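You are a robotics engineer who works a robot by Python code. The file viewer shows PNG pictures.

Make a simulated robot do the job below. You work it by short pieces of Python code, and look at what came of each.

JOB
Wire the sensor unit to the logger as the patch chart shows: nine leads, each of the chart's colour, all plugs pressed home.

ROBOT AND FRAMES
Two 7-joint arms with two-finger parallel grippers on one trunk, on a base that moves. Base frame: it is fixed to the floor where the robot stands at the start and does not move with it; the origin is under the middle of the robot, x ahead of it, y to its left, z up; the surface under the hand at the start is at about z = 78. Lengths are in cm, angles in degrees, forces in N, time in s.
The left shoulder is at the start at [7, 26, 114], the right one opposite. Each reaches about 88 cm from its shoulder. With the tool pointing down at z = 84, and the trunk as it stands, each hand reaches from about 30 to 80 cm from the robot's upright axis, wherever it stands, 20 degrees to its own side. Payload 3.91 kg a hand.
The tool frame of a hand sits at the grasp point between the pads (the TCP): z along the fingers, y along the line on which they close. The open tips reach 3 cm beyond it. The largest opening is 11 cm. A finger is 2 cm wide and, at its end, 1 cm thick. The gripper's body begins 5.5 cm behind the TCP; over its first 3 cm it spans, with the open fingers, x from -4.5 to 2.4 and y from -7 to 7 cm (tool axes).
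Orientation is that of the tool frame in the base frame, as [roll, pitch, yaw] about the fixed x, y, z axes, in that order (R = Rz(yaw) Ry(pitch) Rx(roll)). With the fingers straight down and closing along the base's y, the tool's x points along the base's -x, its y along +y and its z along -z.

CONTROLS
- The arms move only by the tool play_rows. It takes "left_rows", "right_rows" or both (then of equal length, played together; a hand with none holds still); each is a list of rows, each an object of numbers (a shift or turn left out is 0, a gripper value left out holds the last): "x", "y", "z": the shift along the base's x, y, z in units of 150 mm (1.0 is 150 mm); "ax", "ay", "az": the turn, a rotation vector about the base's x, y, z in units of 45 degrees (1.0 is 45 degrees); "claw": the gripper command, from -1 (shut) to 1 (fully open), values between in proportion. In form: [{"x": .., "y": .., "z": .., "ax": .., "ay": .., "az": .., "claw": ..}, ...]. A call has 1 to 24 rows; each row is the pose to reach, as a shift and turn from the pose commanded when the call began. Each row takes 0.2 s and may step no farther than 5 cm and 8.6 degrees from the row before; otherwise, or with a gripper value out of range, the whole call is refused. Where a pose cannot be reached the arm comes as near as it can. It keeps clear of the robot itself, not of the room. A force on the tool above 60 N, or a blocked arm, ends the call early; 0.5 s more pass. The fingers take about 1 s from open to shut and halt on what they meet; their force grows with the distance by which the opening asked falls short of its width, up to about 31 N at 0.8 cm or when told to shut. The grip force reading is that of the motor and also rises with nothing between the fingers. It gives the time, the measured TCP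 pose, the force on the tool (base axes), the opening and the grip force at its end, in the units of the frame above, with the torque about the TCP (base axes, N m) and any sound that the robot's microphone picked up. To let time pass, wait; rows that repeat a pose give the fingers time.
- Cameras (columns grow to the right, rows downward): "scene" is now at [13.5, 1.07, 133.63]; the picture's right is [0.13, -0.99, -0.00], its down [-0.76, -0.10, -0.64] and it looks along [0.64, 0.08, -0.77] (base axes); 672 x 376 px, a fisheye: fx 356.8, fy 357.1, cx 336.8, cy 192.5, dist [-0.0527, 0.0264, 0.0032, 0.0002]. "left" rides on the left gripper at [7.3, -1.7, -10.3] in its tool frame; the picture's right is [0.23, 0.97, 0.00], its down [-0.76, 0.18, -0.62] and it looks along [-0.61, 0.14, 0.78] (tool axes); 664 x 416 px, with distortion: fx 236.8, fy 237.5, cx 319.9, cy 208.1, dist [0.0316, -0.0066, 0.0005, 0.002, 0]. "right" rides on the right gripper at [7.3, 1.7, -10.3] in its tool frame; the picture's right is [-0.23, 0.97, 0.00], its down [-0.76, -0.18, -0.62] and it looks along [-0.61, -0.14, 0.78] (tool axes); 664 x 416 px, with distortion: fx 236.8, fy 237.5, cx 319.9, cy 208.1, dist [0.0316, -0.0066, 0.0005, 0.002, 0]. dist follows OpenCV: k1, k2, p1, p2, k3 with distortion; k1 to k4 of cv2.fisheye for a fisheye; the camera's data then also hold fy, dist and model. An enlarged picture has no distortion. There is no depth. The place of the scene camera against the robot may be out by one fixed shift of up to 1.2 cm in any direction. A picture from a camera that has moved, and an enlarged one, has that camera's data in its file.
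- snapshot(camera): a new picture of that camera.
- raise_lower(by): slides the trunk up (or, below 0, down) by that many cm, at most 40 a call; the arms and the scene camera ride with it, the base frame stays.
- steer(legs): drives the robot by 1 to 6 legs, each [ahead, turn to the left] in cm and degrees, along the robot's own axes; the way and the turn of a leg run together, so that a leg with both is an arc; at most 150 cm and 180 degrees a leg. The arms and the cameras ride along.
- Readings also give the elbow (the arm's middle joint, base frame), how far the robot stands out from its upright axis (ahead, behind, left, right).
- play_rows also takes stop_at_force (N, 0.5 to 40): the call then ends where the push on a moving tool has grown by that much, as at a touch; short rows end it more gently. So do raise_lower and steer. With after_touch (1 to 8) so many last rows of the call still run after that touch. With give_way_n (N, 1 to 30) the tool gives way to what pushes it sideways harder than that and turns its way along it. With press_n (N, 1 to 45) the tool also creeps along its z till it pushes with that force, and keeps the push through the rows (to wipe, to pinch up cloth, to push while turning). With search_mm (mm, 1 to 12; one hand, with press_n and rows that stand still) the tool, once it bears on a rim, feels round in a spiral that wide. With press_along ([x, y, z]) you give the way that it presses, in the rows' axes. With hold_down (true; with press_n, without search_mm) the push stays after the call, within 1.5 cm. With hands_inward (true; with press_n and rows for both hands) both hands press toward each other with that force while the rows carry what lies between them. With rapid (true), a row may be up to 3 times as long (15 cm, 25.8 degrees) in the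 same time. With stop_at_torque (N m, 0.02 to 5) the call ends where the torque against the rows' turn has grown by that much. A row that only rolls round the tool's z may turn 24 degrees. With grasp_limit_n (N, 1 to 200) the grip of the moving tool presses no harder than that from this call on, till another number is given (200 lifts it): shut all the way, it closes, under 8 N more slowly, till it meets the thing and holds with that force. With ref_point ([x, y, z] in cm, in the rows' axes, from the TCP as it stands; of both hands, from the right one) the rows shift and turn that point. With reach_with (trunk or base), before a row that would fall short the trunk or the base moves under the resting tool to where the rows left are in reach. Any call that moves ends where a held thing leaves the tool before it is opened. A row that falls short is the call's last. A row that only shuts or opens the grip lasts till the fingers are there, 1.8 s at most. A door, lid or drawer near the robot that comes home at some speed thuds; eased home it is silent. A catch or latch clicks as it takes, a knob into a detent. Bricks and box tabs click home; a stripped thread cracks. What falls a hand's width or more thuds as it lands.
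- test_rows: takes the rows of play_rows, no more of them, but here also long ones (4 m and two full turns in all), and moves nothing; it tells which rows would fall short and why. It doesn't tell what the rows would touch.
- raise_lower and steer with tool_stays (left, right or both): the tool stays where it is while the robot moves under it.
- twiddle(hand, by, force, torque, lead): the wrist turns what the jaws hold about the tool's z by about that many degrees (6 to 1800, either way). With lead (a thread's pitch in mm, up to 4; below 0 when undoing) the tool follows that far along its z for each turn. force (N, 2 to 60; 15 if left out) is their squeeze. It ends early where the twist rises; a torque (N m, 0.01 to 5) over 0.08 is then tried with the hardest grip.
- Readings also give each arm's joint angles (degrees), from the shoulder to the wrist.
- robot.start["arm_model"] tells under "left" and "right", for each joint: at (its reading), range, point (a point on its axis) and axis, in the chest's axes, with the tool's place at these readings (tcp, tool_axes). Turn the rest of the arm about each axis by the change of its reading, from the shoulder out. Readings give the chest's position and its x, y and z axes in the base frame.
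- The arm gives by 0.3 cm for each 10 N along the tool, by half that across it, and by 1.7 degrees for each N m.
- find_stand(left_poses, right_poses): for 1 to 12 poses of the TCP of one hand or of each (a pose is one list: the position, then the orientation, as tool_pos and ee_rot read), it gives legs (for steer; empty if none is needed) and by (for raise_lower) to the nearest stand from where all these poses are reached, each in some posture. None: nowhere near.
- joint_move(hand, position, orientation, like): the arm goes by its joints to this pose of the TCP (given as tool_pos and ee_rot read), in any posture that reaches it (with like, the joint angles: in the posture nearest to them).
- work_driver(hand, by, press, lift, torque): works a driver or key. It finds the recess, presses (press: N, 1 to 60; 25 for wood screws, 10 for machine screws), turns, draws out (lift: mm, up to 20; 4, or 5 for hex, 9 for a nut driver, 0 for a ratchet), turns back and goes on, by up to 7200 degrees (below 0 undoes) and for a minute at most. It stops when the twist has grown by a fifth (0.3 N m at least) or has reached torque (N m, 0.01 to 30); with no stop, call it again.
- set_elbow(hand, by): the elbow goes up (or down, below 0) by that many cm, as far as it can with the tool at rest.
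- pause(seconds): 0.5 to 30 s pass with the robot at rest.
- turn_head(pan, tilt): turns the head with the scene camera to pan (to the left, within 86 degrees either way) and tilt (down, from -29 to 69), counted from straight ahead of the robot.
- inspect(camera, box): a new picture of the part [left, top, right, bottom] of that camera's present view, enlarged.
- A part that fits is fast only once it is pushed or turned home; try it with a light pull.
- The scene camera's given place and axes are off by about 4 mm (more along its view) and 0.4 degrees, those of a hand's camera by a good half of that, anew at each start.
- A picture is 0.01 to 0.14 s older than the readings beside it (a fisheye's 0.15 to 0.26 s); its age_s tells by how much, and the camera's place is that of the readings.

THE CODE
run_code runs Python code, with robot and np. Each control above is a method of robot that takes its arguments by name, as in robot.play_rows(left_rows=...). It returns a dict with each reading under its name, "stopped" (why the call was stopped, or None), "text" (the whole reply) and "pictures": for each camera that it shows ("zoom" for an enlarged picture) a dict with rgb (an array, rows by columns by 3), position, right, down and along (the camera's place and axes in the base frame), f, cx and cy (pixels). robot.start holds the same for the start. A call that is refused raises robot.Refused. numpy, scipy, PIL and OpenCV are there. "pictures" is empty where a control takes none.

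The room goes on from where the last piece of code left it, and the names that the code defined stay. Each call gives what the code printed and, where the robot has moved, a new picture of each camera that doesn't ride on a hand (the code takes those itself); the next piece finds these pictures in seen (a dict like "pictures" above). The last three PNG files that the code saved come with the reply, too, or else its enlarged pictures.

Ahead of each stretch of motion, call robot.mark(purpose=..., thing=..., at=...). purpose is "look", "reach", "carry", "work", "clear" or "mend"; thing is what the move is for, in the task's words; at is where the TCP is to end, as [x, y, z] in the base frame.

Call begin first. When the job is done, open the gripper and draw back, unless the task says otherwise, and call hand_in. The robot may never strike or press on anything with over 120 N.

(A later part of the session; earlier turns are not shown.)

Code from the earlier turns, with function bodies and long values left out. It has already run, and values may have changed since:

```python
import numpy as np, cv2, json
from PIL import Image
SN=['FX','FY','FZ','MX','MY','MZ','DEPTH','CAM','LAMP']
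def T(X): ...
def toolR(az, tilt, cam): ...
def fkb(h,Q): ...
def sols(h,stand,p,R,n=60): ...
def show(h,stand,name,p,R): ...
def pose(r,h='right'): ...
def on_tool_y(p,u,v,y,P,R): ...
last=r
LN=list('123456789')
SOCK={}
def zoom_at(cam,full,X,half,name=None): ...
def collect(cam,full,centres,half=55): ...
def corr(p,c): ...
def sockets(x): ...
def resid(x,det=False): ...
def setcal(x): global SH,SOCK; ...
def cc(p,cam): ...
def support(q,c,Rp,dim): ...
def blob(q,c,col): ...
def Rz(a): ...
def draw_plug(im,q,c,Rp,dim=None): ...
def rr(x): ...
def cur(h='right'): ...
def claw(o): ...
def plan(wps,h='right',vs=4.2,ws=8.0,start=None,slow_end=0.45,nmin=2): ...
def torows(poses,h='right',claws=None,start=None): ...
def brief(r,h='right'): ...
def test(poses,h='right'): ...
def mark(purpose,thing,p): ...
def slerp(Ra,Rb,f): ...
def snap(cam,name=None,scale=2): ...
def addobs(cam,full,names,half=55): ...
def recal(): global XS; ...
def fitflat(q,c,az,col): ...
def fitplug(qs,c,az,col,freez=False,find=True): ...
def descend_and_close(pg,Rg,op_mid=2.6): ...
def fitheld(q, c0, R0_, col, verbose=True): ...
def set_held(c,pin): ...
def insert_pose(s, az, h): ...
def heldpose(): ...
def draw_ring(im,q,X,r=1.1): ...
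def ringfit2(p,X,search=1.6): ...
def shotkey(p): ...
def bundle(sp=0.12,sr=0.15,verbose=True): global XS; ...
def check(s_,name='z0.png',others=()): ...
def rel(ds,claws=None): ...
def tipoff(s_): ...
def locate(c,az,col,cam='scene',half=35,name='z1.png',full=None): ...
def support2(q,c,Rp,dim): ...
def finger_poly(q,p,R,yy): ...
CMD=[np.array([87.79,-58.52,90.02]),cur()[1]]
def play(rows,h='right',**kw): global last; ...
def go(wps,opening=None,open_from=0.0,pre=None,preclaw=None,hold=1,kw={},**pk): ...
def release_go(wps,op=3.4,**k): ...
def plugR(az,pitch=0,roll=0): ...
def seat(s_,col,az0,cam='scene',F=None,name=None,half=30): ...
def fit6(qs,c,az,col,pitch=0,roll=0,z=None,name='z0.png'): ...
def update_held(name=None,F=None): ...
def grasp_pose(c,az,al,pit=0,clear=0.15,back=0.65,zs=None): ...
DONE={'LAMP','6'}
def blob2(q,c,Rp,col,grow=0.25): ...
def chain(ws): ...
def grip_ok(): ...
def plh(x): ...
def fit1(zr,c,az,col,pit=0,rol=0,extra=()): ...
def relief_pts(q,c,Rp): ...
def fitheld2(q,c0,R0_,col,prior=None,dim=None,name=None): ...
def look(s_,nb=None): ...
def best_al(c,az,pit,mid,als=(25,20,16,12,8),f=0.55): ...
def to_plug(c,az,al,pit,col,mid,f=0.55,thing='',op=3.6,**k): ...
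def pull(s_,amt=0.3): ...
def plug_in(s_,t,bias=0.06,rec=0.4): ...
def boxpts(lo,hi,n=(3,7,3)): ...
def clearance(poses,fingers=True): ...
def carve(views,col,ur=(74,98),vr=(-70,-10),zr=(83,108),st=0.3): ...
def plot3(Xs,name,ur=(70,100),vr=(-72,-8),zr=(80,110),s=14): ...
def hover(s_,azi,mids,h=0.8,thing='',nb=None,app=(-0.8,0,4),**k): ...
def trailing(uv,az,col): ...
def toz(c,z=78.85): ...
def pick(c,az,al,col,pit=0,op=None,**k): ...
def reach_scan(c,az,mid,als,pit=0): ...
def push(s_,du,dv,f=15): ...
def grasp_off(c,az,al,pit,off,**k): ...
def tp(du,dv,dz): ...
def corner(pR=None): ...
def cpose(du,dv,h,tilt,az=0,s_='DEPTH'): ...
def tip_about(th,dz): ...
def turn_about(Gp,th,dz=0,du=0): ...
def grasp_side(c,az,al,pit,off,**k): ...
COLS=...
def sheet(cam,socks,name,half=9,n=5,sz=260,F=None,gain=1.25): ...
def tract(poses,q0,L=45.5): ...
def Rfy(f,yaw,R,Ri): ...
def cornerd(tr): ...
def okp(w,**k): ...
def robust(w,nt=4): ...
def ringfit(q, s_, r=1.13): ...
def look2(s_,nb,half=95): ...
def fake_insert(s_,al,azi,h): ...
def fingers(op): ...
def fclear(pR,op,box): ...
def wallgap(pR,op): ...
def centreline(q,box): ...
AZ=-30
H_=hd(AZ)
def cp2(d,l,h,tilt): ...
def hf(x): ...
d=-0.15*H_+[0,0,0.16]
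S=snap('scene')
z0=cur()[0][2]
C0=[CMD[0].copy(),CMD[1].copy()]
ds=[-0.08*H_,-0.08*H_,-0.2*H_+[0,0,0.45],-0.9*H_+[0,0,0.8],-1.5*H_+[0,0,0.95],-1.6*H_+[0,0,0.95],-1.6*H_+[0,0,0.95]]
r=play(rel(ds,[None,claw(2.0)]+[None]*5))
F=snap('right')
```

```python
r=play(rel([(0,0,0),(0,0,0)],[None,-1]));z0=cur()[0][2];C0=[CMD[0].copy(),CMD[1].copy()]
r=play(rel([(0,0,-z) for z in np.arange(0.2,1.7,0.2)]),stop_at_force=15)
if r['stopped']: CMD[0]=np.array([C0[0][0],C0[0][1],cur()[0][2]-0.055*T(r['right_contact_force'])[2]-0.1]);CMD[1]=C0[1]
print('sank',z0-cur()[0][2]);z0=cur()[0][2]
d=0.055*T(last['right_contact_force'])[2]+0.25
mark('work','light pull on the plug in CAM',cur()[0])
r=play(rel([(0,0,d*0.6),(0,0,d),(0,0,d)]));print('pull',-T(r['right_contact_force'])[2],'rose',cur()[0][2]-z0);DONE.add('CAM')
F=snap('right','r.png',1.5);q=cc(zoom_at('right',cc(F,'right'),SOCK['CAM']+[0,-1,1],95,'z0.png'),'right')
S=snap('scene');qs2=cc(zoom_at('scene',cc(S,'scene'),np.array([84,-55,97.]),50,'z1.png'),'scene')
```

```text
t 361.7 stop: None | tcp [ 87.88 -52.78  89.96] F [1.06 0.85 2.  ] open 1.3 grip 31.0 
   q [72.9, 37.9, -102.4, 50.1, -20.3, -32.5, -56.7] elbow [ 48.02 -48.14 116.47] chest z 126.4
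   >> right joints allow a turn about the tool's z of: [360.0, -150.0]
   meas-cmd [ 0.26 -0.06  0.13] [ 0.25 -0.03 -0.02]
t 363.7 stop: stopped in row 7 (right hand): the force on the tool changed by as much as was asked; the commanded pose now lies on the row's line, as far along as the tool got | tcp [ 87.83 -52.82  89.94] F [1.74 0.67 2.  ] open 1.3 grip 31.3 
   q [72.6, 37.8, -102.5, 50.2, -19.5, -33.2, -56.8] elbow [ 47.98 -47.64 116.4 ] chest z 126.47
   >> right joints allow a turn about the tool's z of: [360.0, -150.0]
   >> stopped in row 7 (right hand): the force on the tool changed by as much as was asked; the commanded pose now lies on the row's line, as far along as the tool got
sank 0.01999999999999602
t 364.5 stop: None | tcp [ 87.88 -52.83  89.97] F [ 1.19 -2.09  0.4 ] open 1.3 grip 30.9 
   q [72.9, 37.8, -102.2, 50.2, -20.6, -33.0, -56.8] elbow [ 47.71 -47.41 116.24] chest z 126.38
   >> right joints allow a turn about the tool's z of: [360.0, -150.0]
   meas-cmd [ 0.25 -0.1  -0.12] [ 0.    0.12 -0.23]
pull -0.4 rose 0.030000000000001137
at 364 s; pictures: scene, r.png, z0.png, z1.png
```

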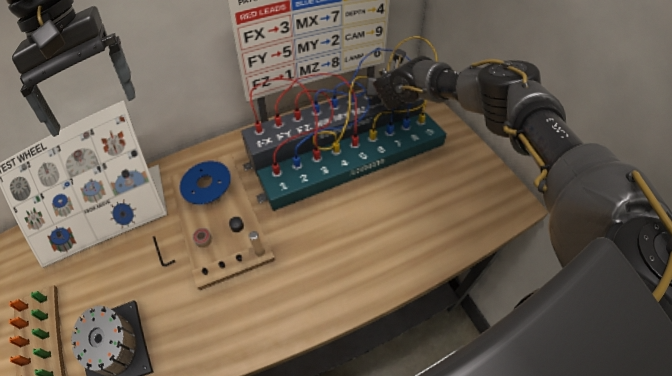

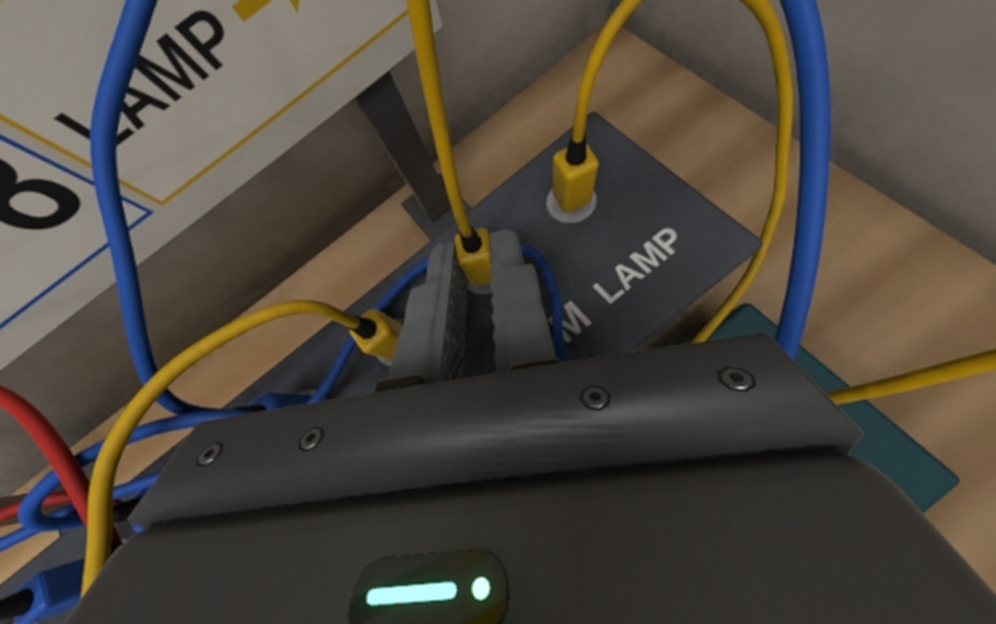

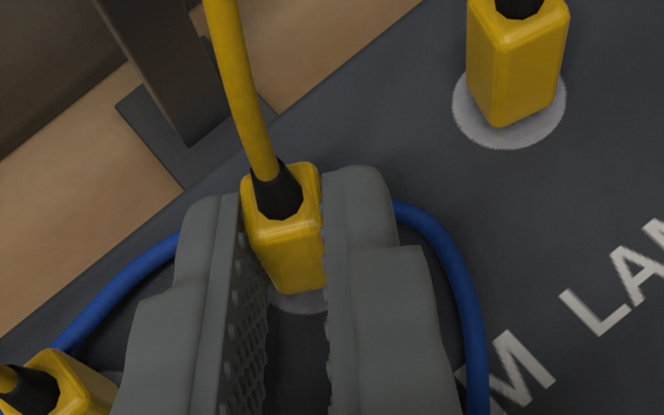

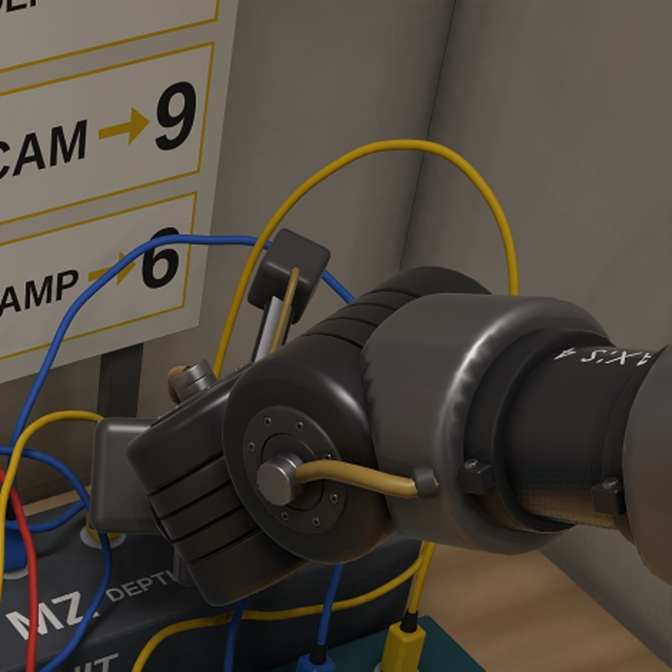

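```python
p,R=cur();Re=toolR(0,58,1)
w=[(p-2.2*H_+[0,0,2.4],R),(p+[-6.5,1.8,6],slerp(R,Re,0.3)),(p+[-15,1.0,8.5],slerp(R,Re,0.85)),(np.array([58,-54,98.]),Re)]
pl=plan(w,vs=3.6);print(len(pl),clearance(pl),okp(w))
mark('clear','the wired units',w[-1][0])
r=release_go(w,op=2.4,opening=11,open_from=0.7,vs=3.6)
F=snap('right','r.png',1.5);S=snap('scene')
qs2=zoom_at('scene',cc(S,'scene'),np.array([85,-40,90.]),115,'z1.png')
Image.fromarray(qs2['rgb']).resize((1344,1344),Image.LANCZOS).save('z1.png')
```

```text
11 {'sensor': (4.5, 0)} True
t 367.6 stop: None | tcp [ 58.08 -53.92  97.81] F [-0.59 -0.25 -0.3 ] open 11.01 grip 0.1 
   q [70.5, 92.8, -109.0, 119.3, 7.2, -26.4, -94.2] elbow [ 18.72 -65.35 125.24] chest z 126.4
   >> right joints allow a turn about the tool's z of: [260.0, -70.0]
   meas-cmd [ 0.08  0.08 -0.19] [-0.11  0.2   0.48]
   rows 14
at 368 s; pictures: scene, r.png, z1.png
```

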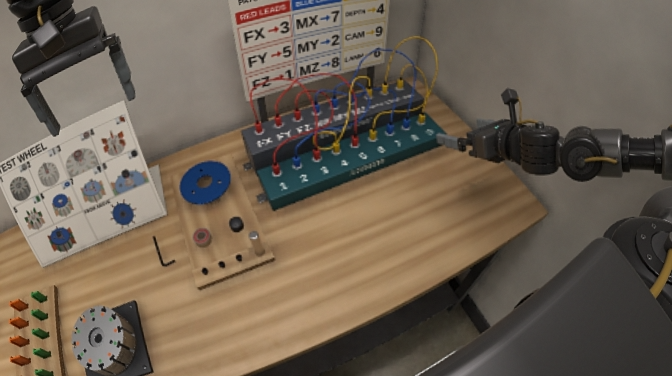

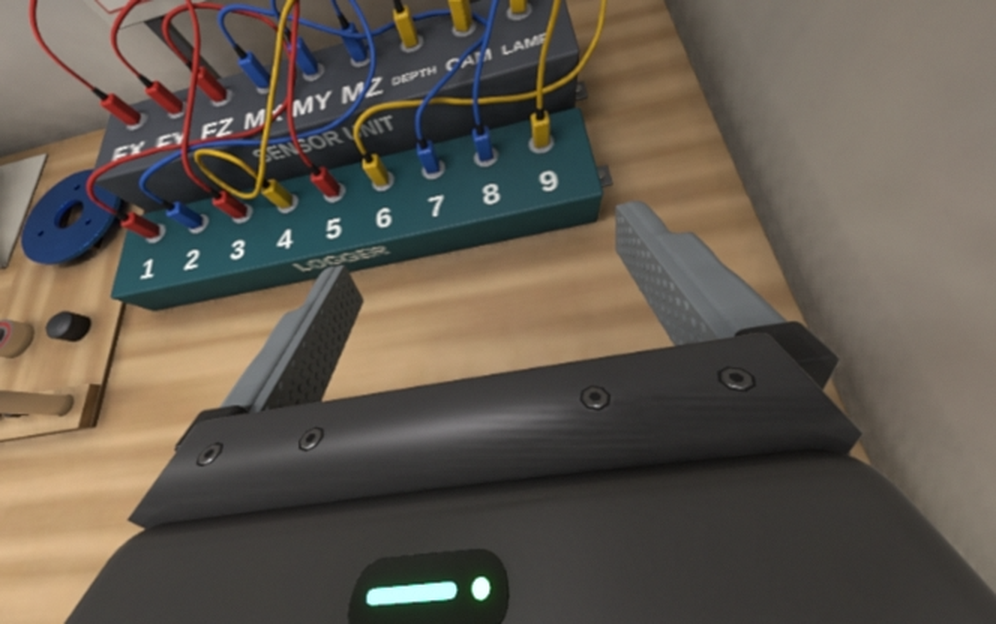

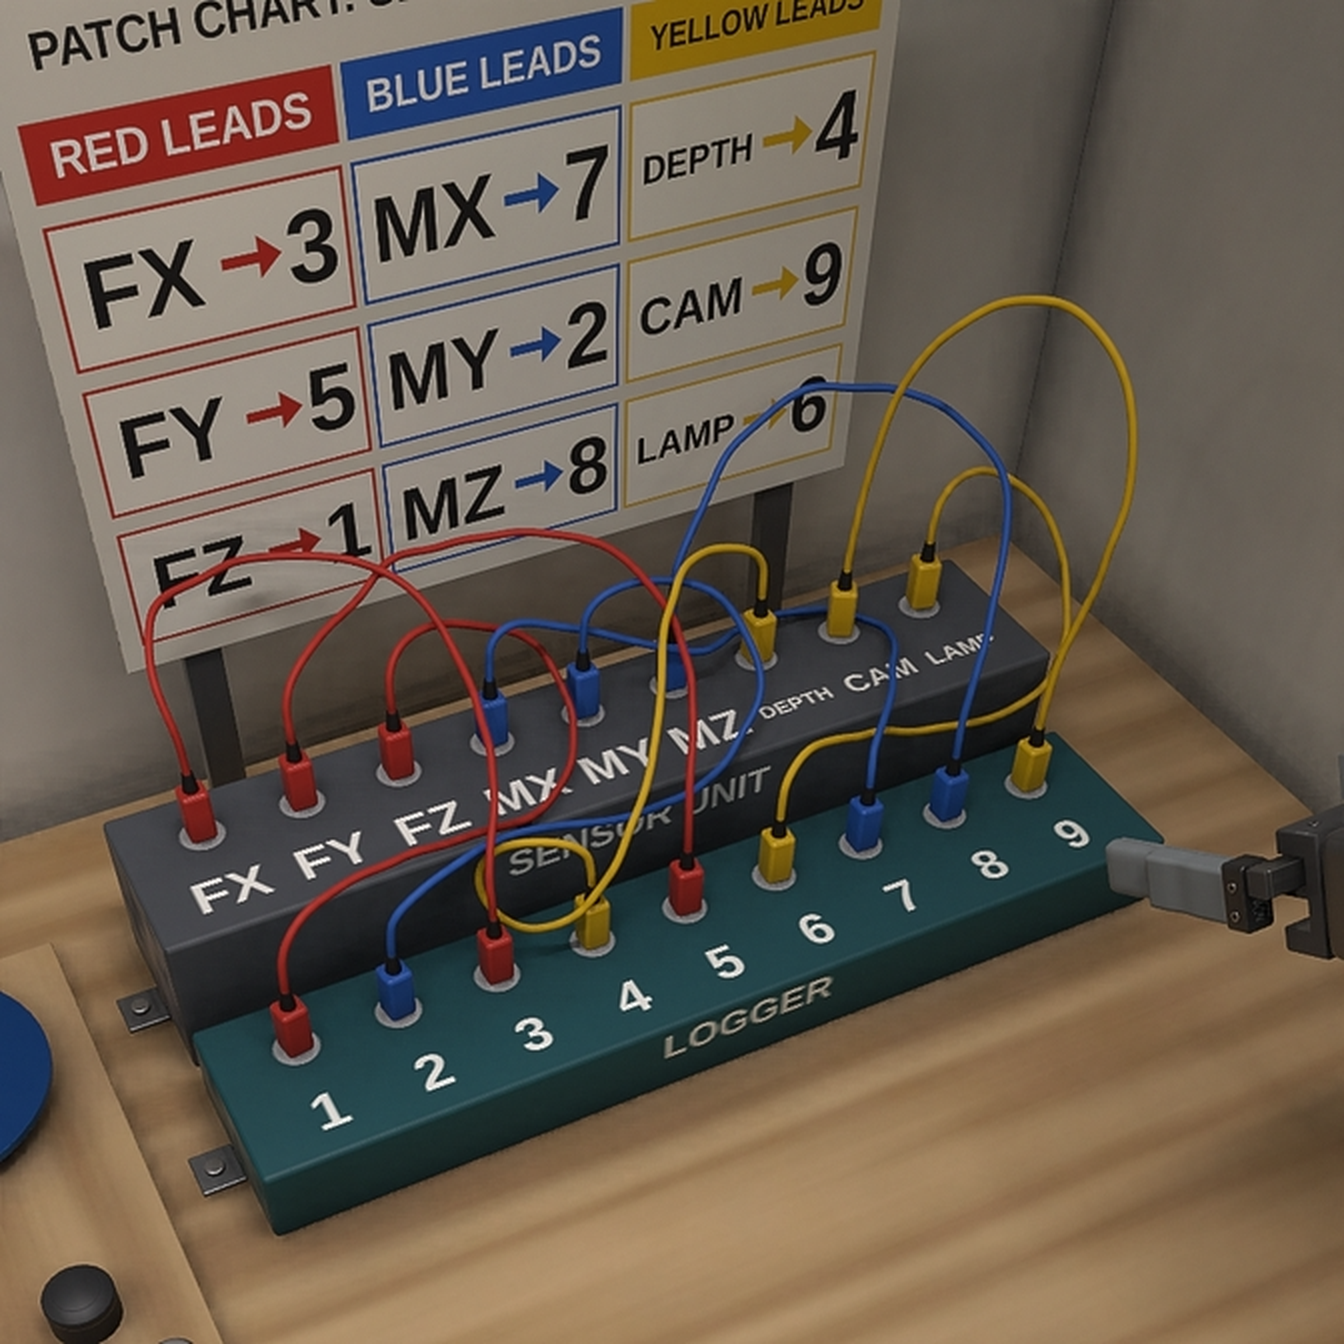

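```python
allS=SN+LN
sheet('right',allS,'z0.png',half=20,n=6,sz=220,gain=1.3)
sheet('left',[s_ for s_ in allS if s_ not in('7','8','9','LAMP','CAM')],'z2.png',half=14,n=5,sz=260)
for s_ in allS:
    seat(s_,COLS[s_],-30 if s_=='CAM' else 0,'scene',S,None,14)
for s_ in allS:
    try: seat(s_,COLS[s_],-30 if s_=='CAM' else 0,'right',F,None,28)
    except Exception as e: print(s_,'n/a')
qs2=zoom_at('scene',cc(S,'scene'),np.array([84,-52,86.]),30,'z1.png');Image.fromarray(qs2['rgb']).resize((1100,1100),Image.LANCZOS).save('z1.png')
```

```text
seat FX scene gap 0.00 [0.01 0.17] az 0 resid 0.023
  seat FY scene gap -0.03 [0.01 0.15] az -0 resid 0.027
  seat FZ scene gap -0.05 [0.02 0.15] az -2 resid 0.031
  seat MX scene gap 0.03 [ 0.01 -0.  ] az -12 resid 0.152
  seat MY scene gap 0.04 [0.03 0.12] az -1 resid 0.058
  seat MZ scene gap -0.69 [ 0.01 -0.  ] az -28 resid 0.321
  seat DEPTH scene gap -0.09 [0.14 0.04] az -11 resid 0.180
  seat CAM scene gap -0.19 [0.19 0.04] az -29 resid 0.032
  seat LAMP scene gap -0.04 [0.19 0.03] az -16 resid 0.041
  seat 1 scene gap 0.02 [0.01 0.13] az 8 resid 0.030
  seat 2 scene gap 0.00 [0.01 0.13] az 7 resid 0.023
  seat 3 scene gap 0.00 [0.02 0.15] az -2 resid 0.032
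  seat 4 scene gap 0.57 [0.   0.08] az 10 resid 0.286
  seat 5 scene gap -0.02 [0.05 0.14] az -6 resid 0.035
  seat 6 scene gap -0.18 [0.19 0.03] az -8 resid 0.057
  seat 7 scene gap 0.04 [0.03 0.15] az -3 resid 0.034
  seat 8 scene gap -0.02 [0.06 0.14] az 2 resid 0.035
  seat 9 scene gap -0.20 [0.21 0.01] az -4 resid 0.059
  seat FX right gap 0.07 [-0.    0.07] az 4 resid 0.052
  seat FY right gap 0.04 [0.   0.09] az 4 resid 0.054
  seat FZ right gap 0.23 [-0.04  0.  ] az 2 resid 0.181
  seat MX right gap 0.16 [0.01 0.05] az 2 resid 0.052
  seat MY right gap 0.12 [0.01 0.01] az 4 resid 0.157
  seat MZ right gap 0.14 [-0.01  0.08] az -13 resid 0.110
  seat DEPTH right gap 0.06 [0.02 0.05] az 3 resid 0.043
  seat CAM right gap -0.24 [0.03 0.08] az -63 resid 0.218
  seat LAMP right gap -2.07 [0.47 0.05] az 6 resid 0.762
  seat 1 right gap 0.07 [-0.    0.04] az 9 resid 0.059
  seat 2 right gap 0.06 [-0.01  0.04] az 9 resid 0.041
  seat 3 right gap 0.05 [0.   0.03] az 2 resid 0.058
  seat 4 right gap 0.02 [0.01 0.04] az 4 resid 0.066
  seat 5 right gap 0.07 [0.02 0.02] az -4 resid 0.056
  seat 6 right gap 0.06 [0.02 0.02] az -2 resid 0.053
  seat 7 right gap 0.15 [ 0.02 -0.01] az -3 resid 0.016
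  seat 8 right gap 0.14 [0.01 0.01] az -1 resid 0.017
  seat 9 right gap -0.04 [0.18 0.01] az 0 resid 0.032
at 368 s; pictures: z0.png, z2.png, z1.png
```

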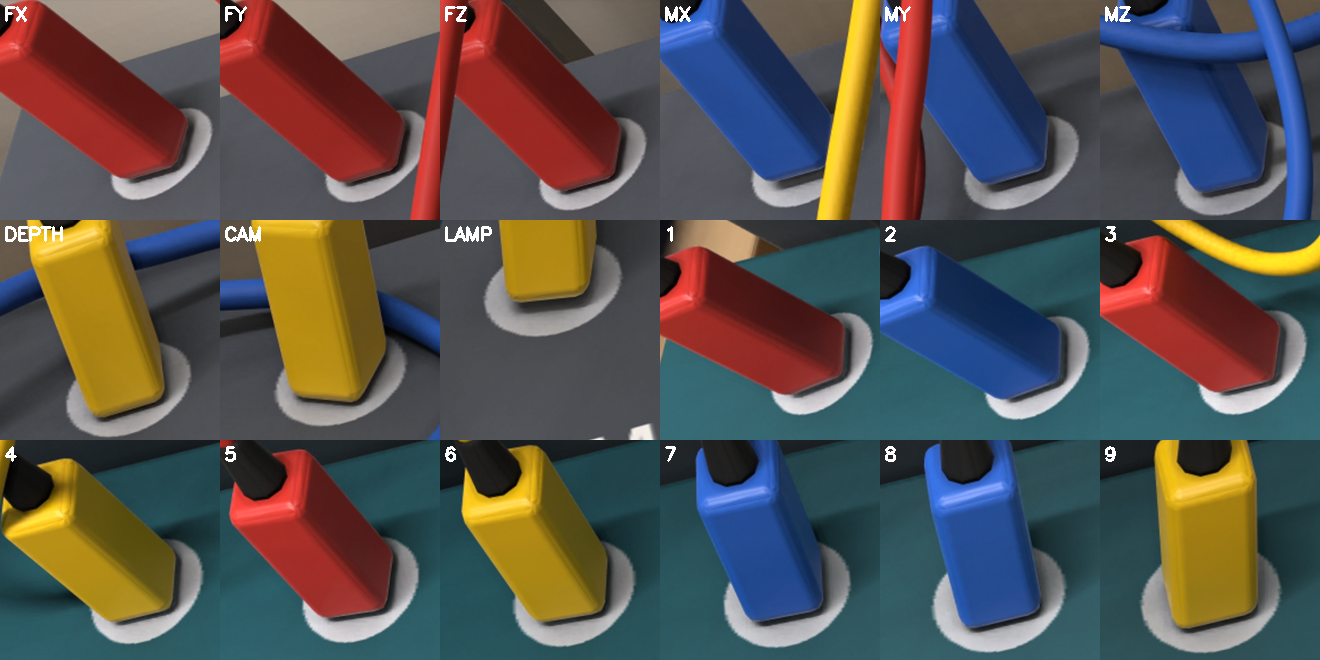

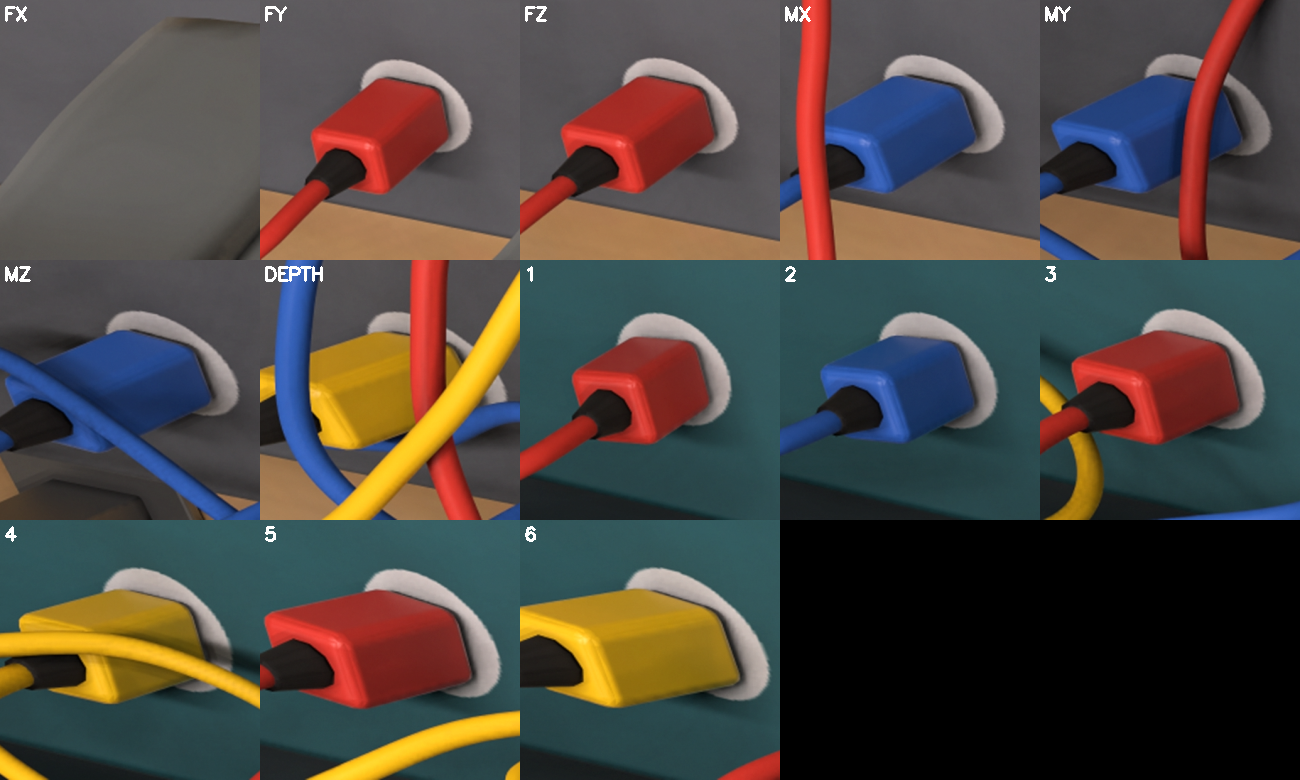

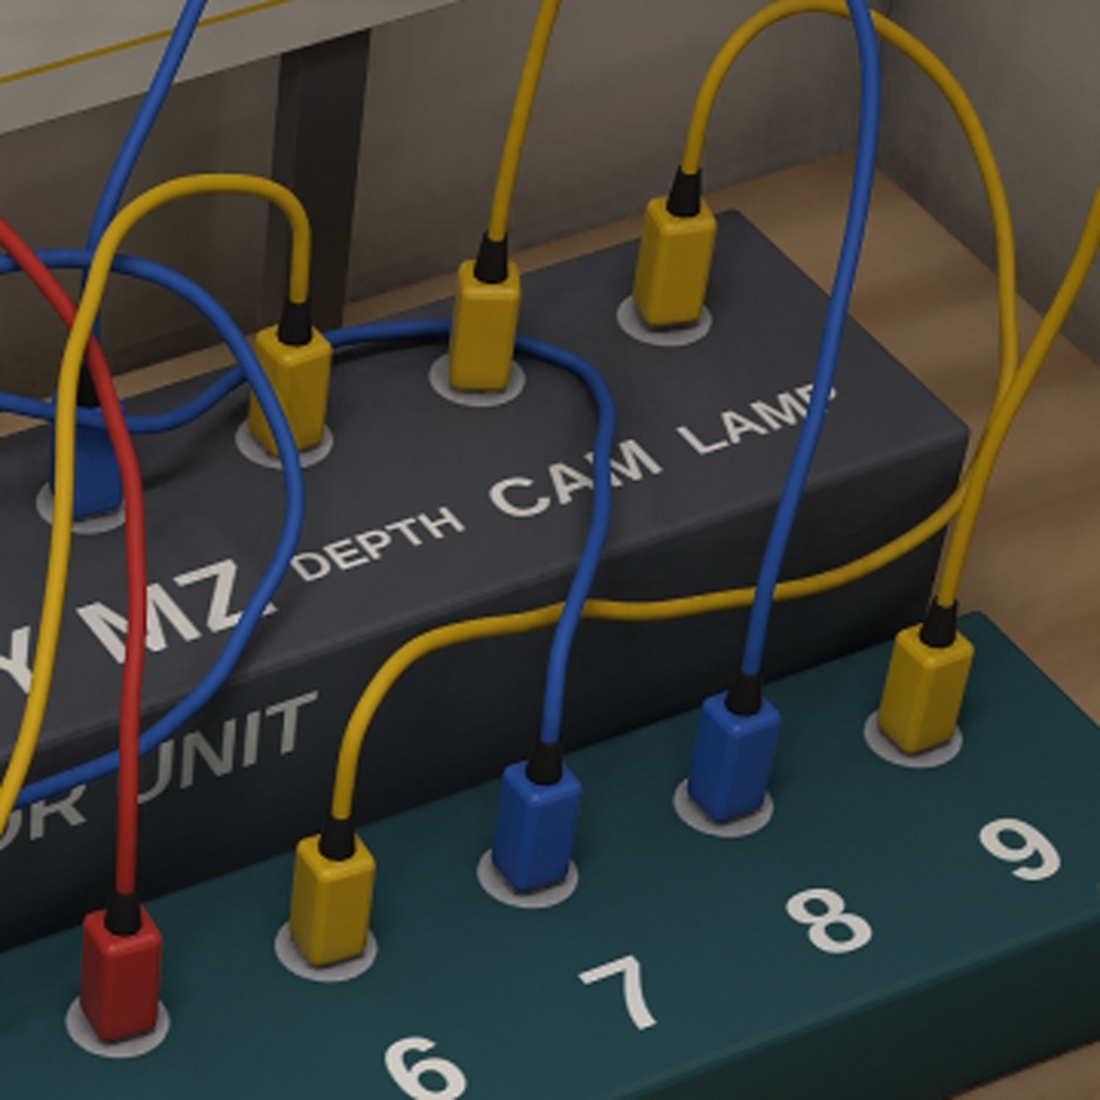

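Request:
hand_in()

```text
Handed in.
```

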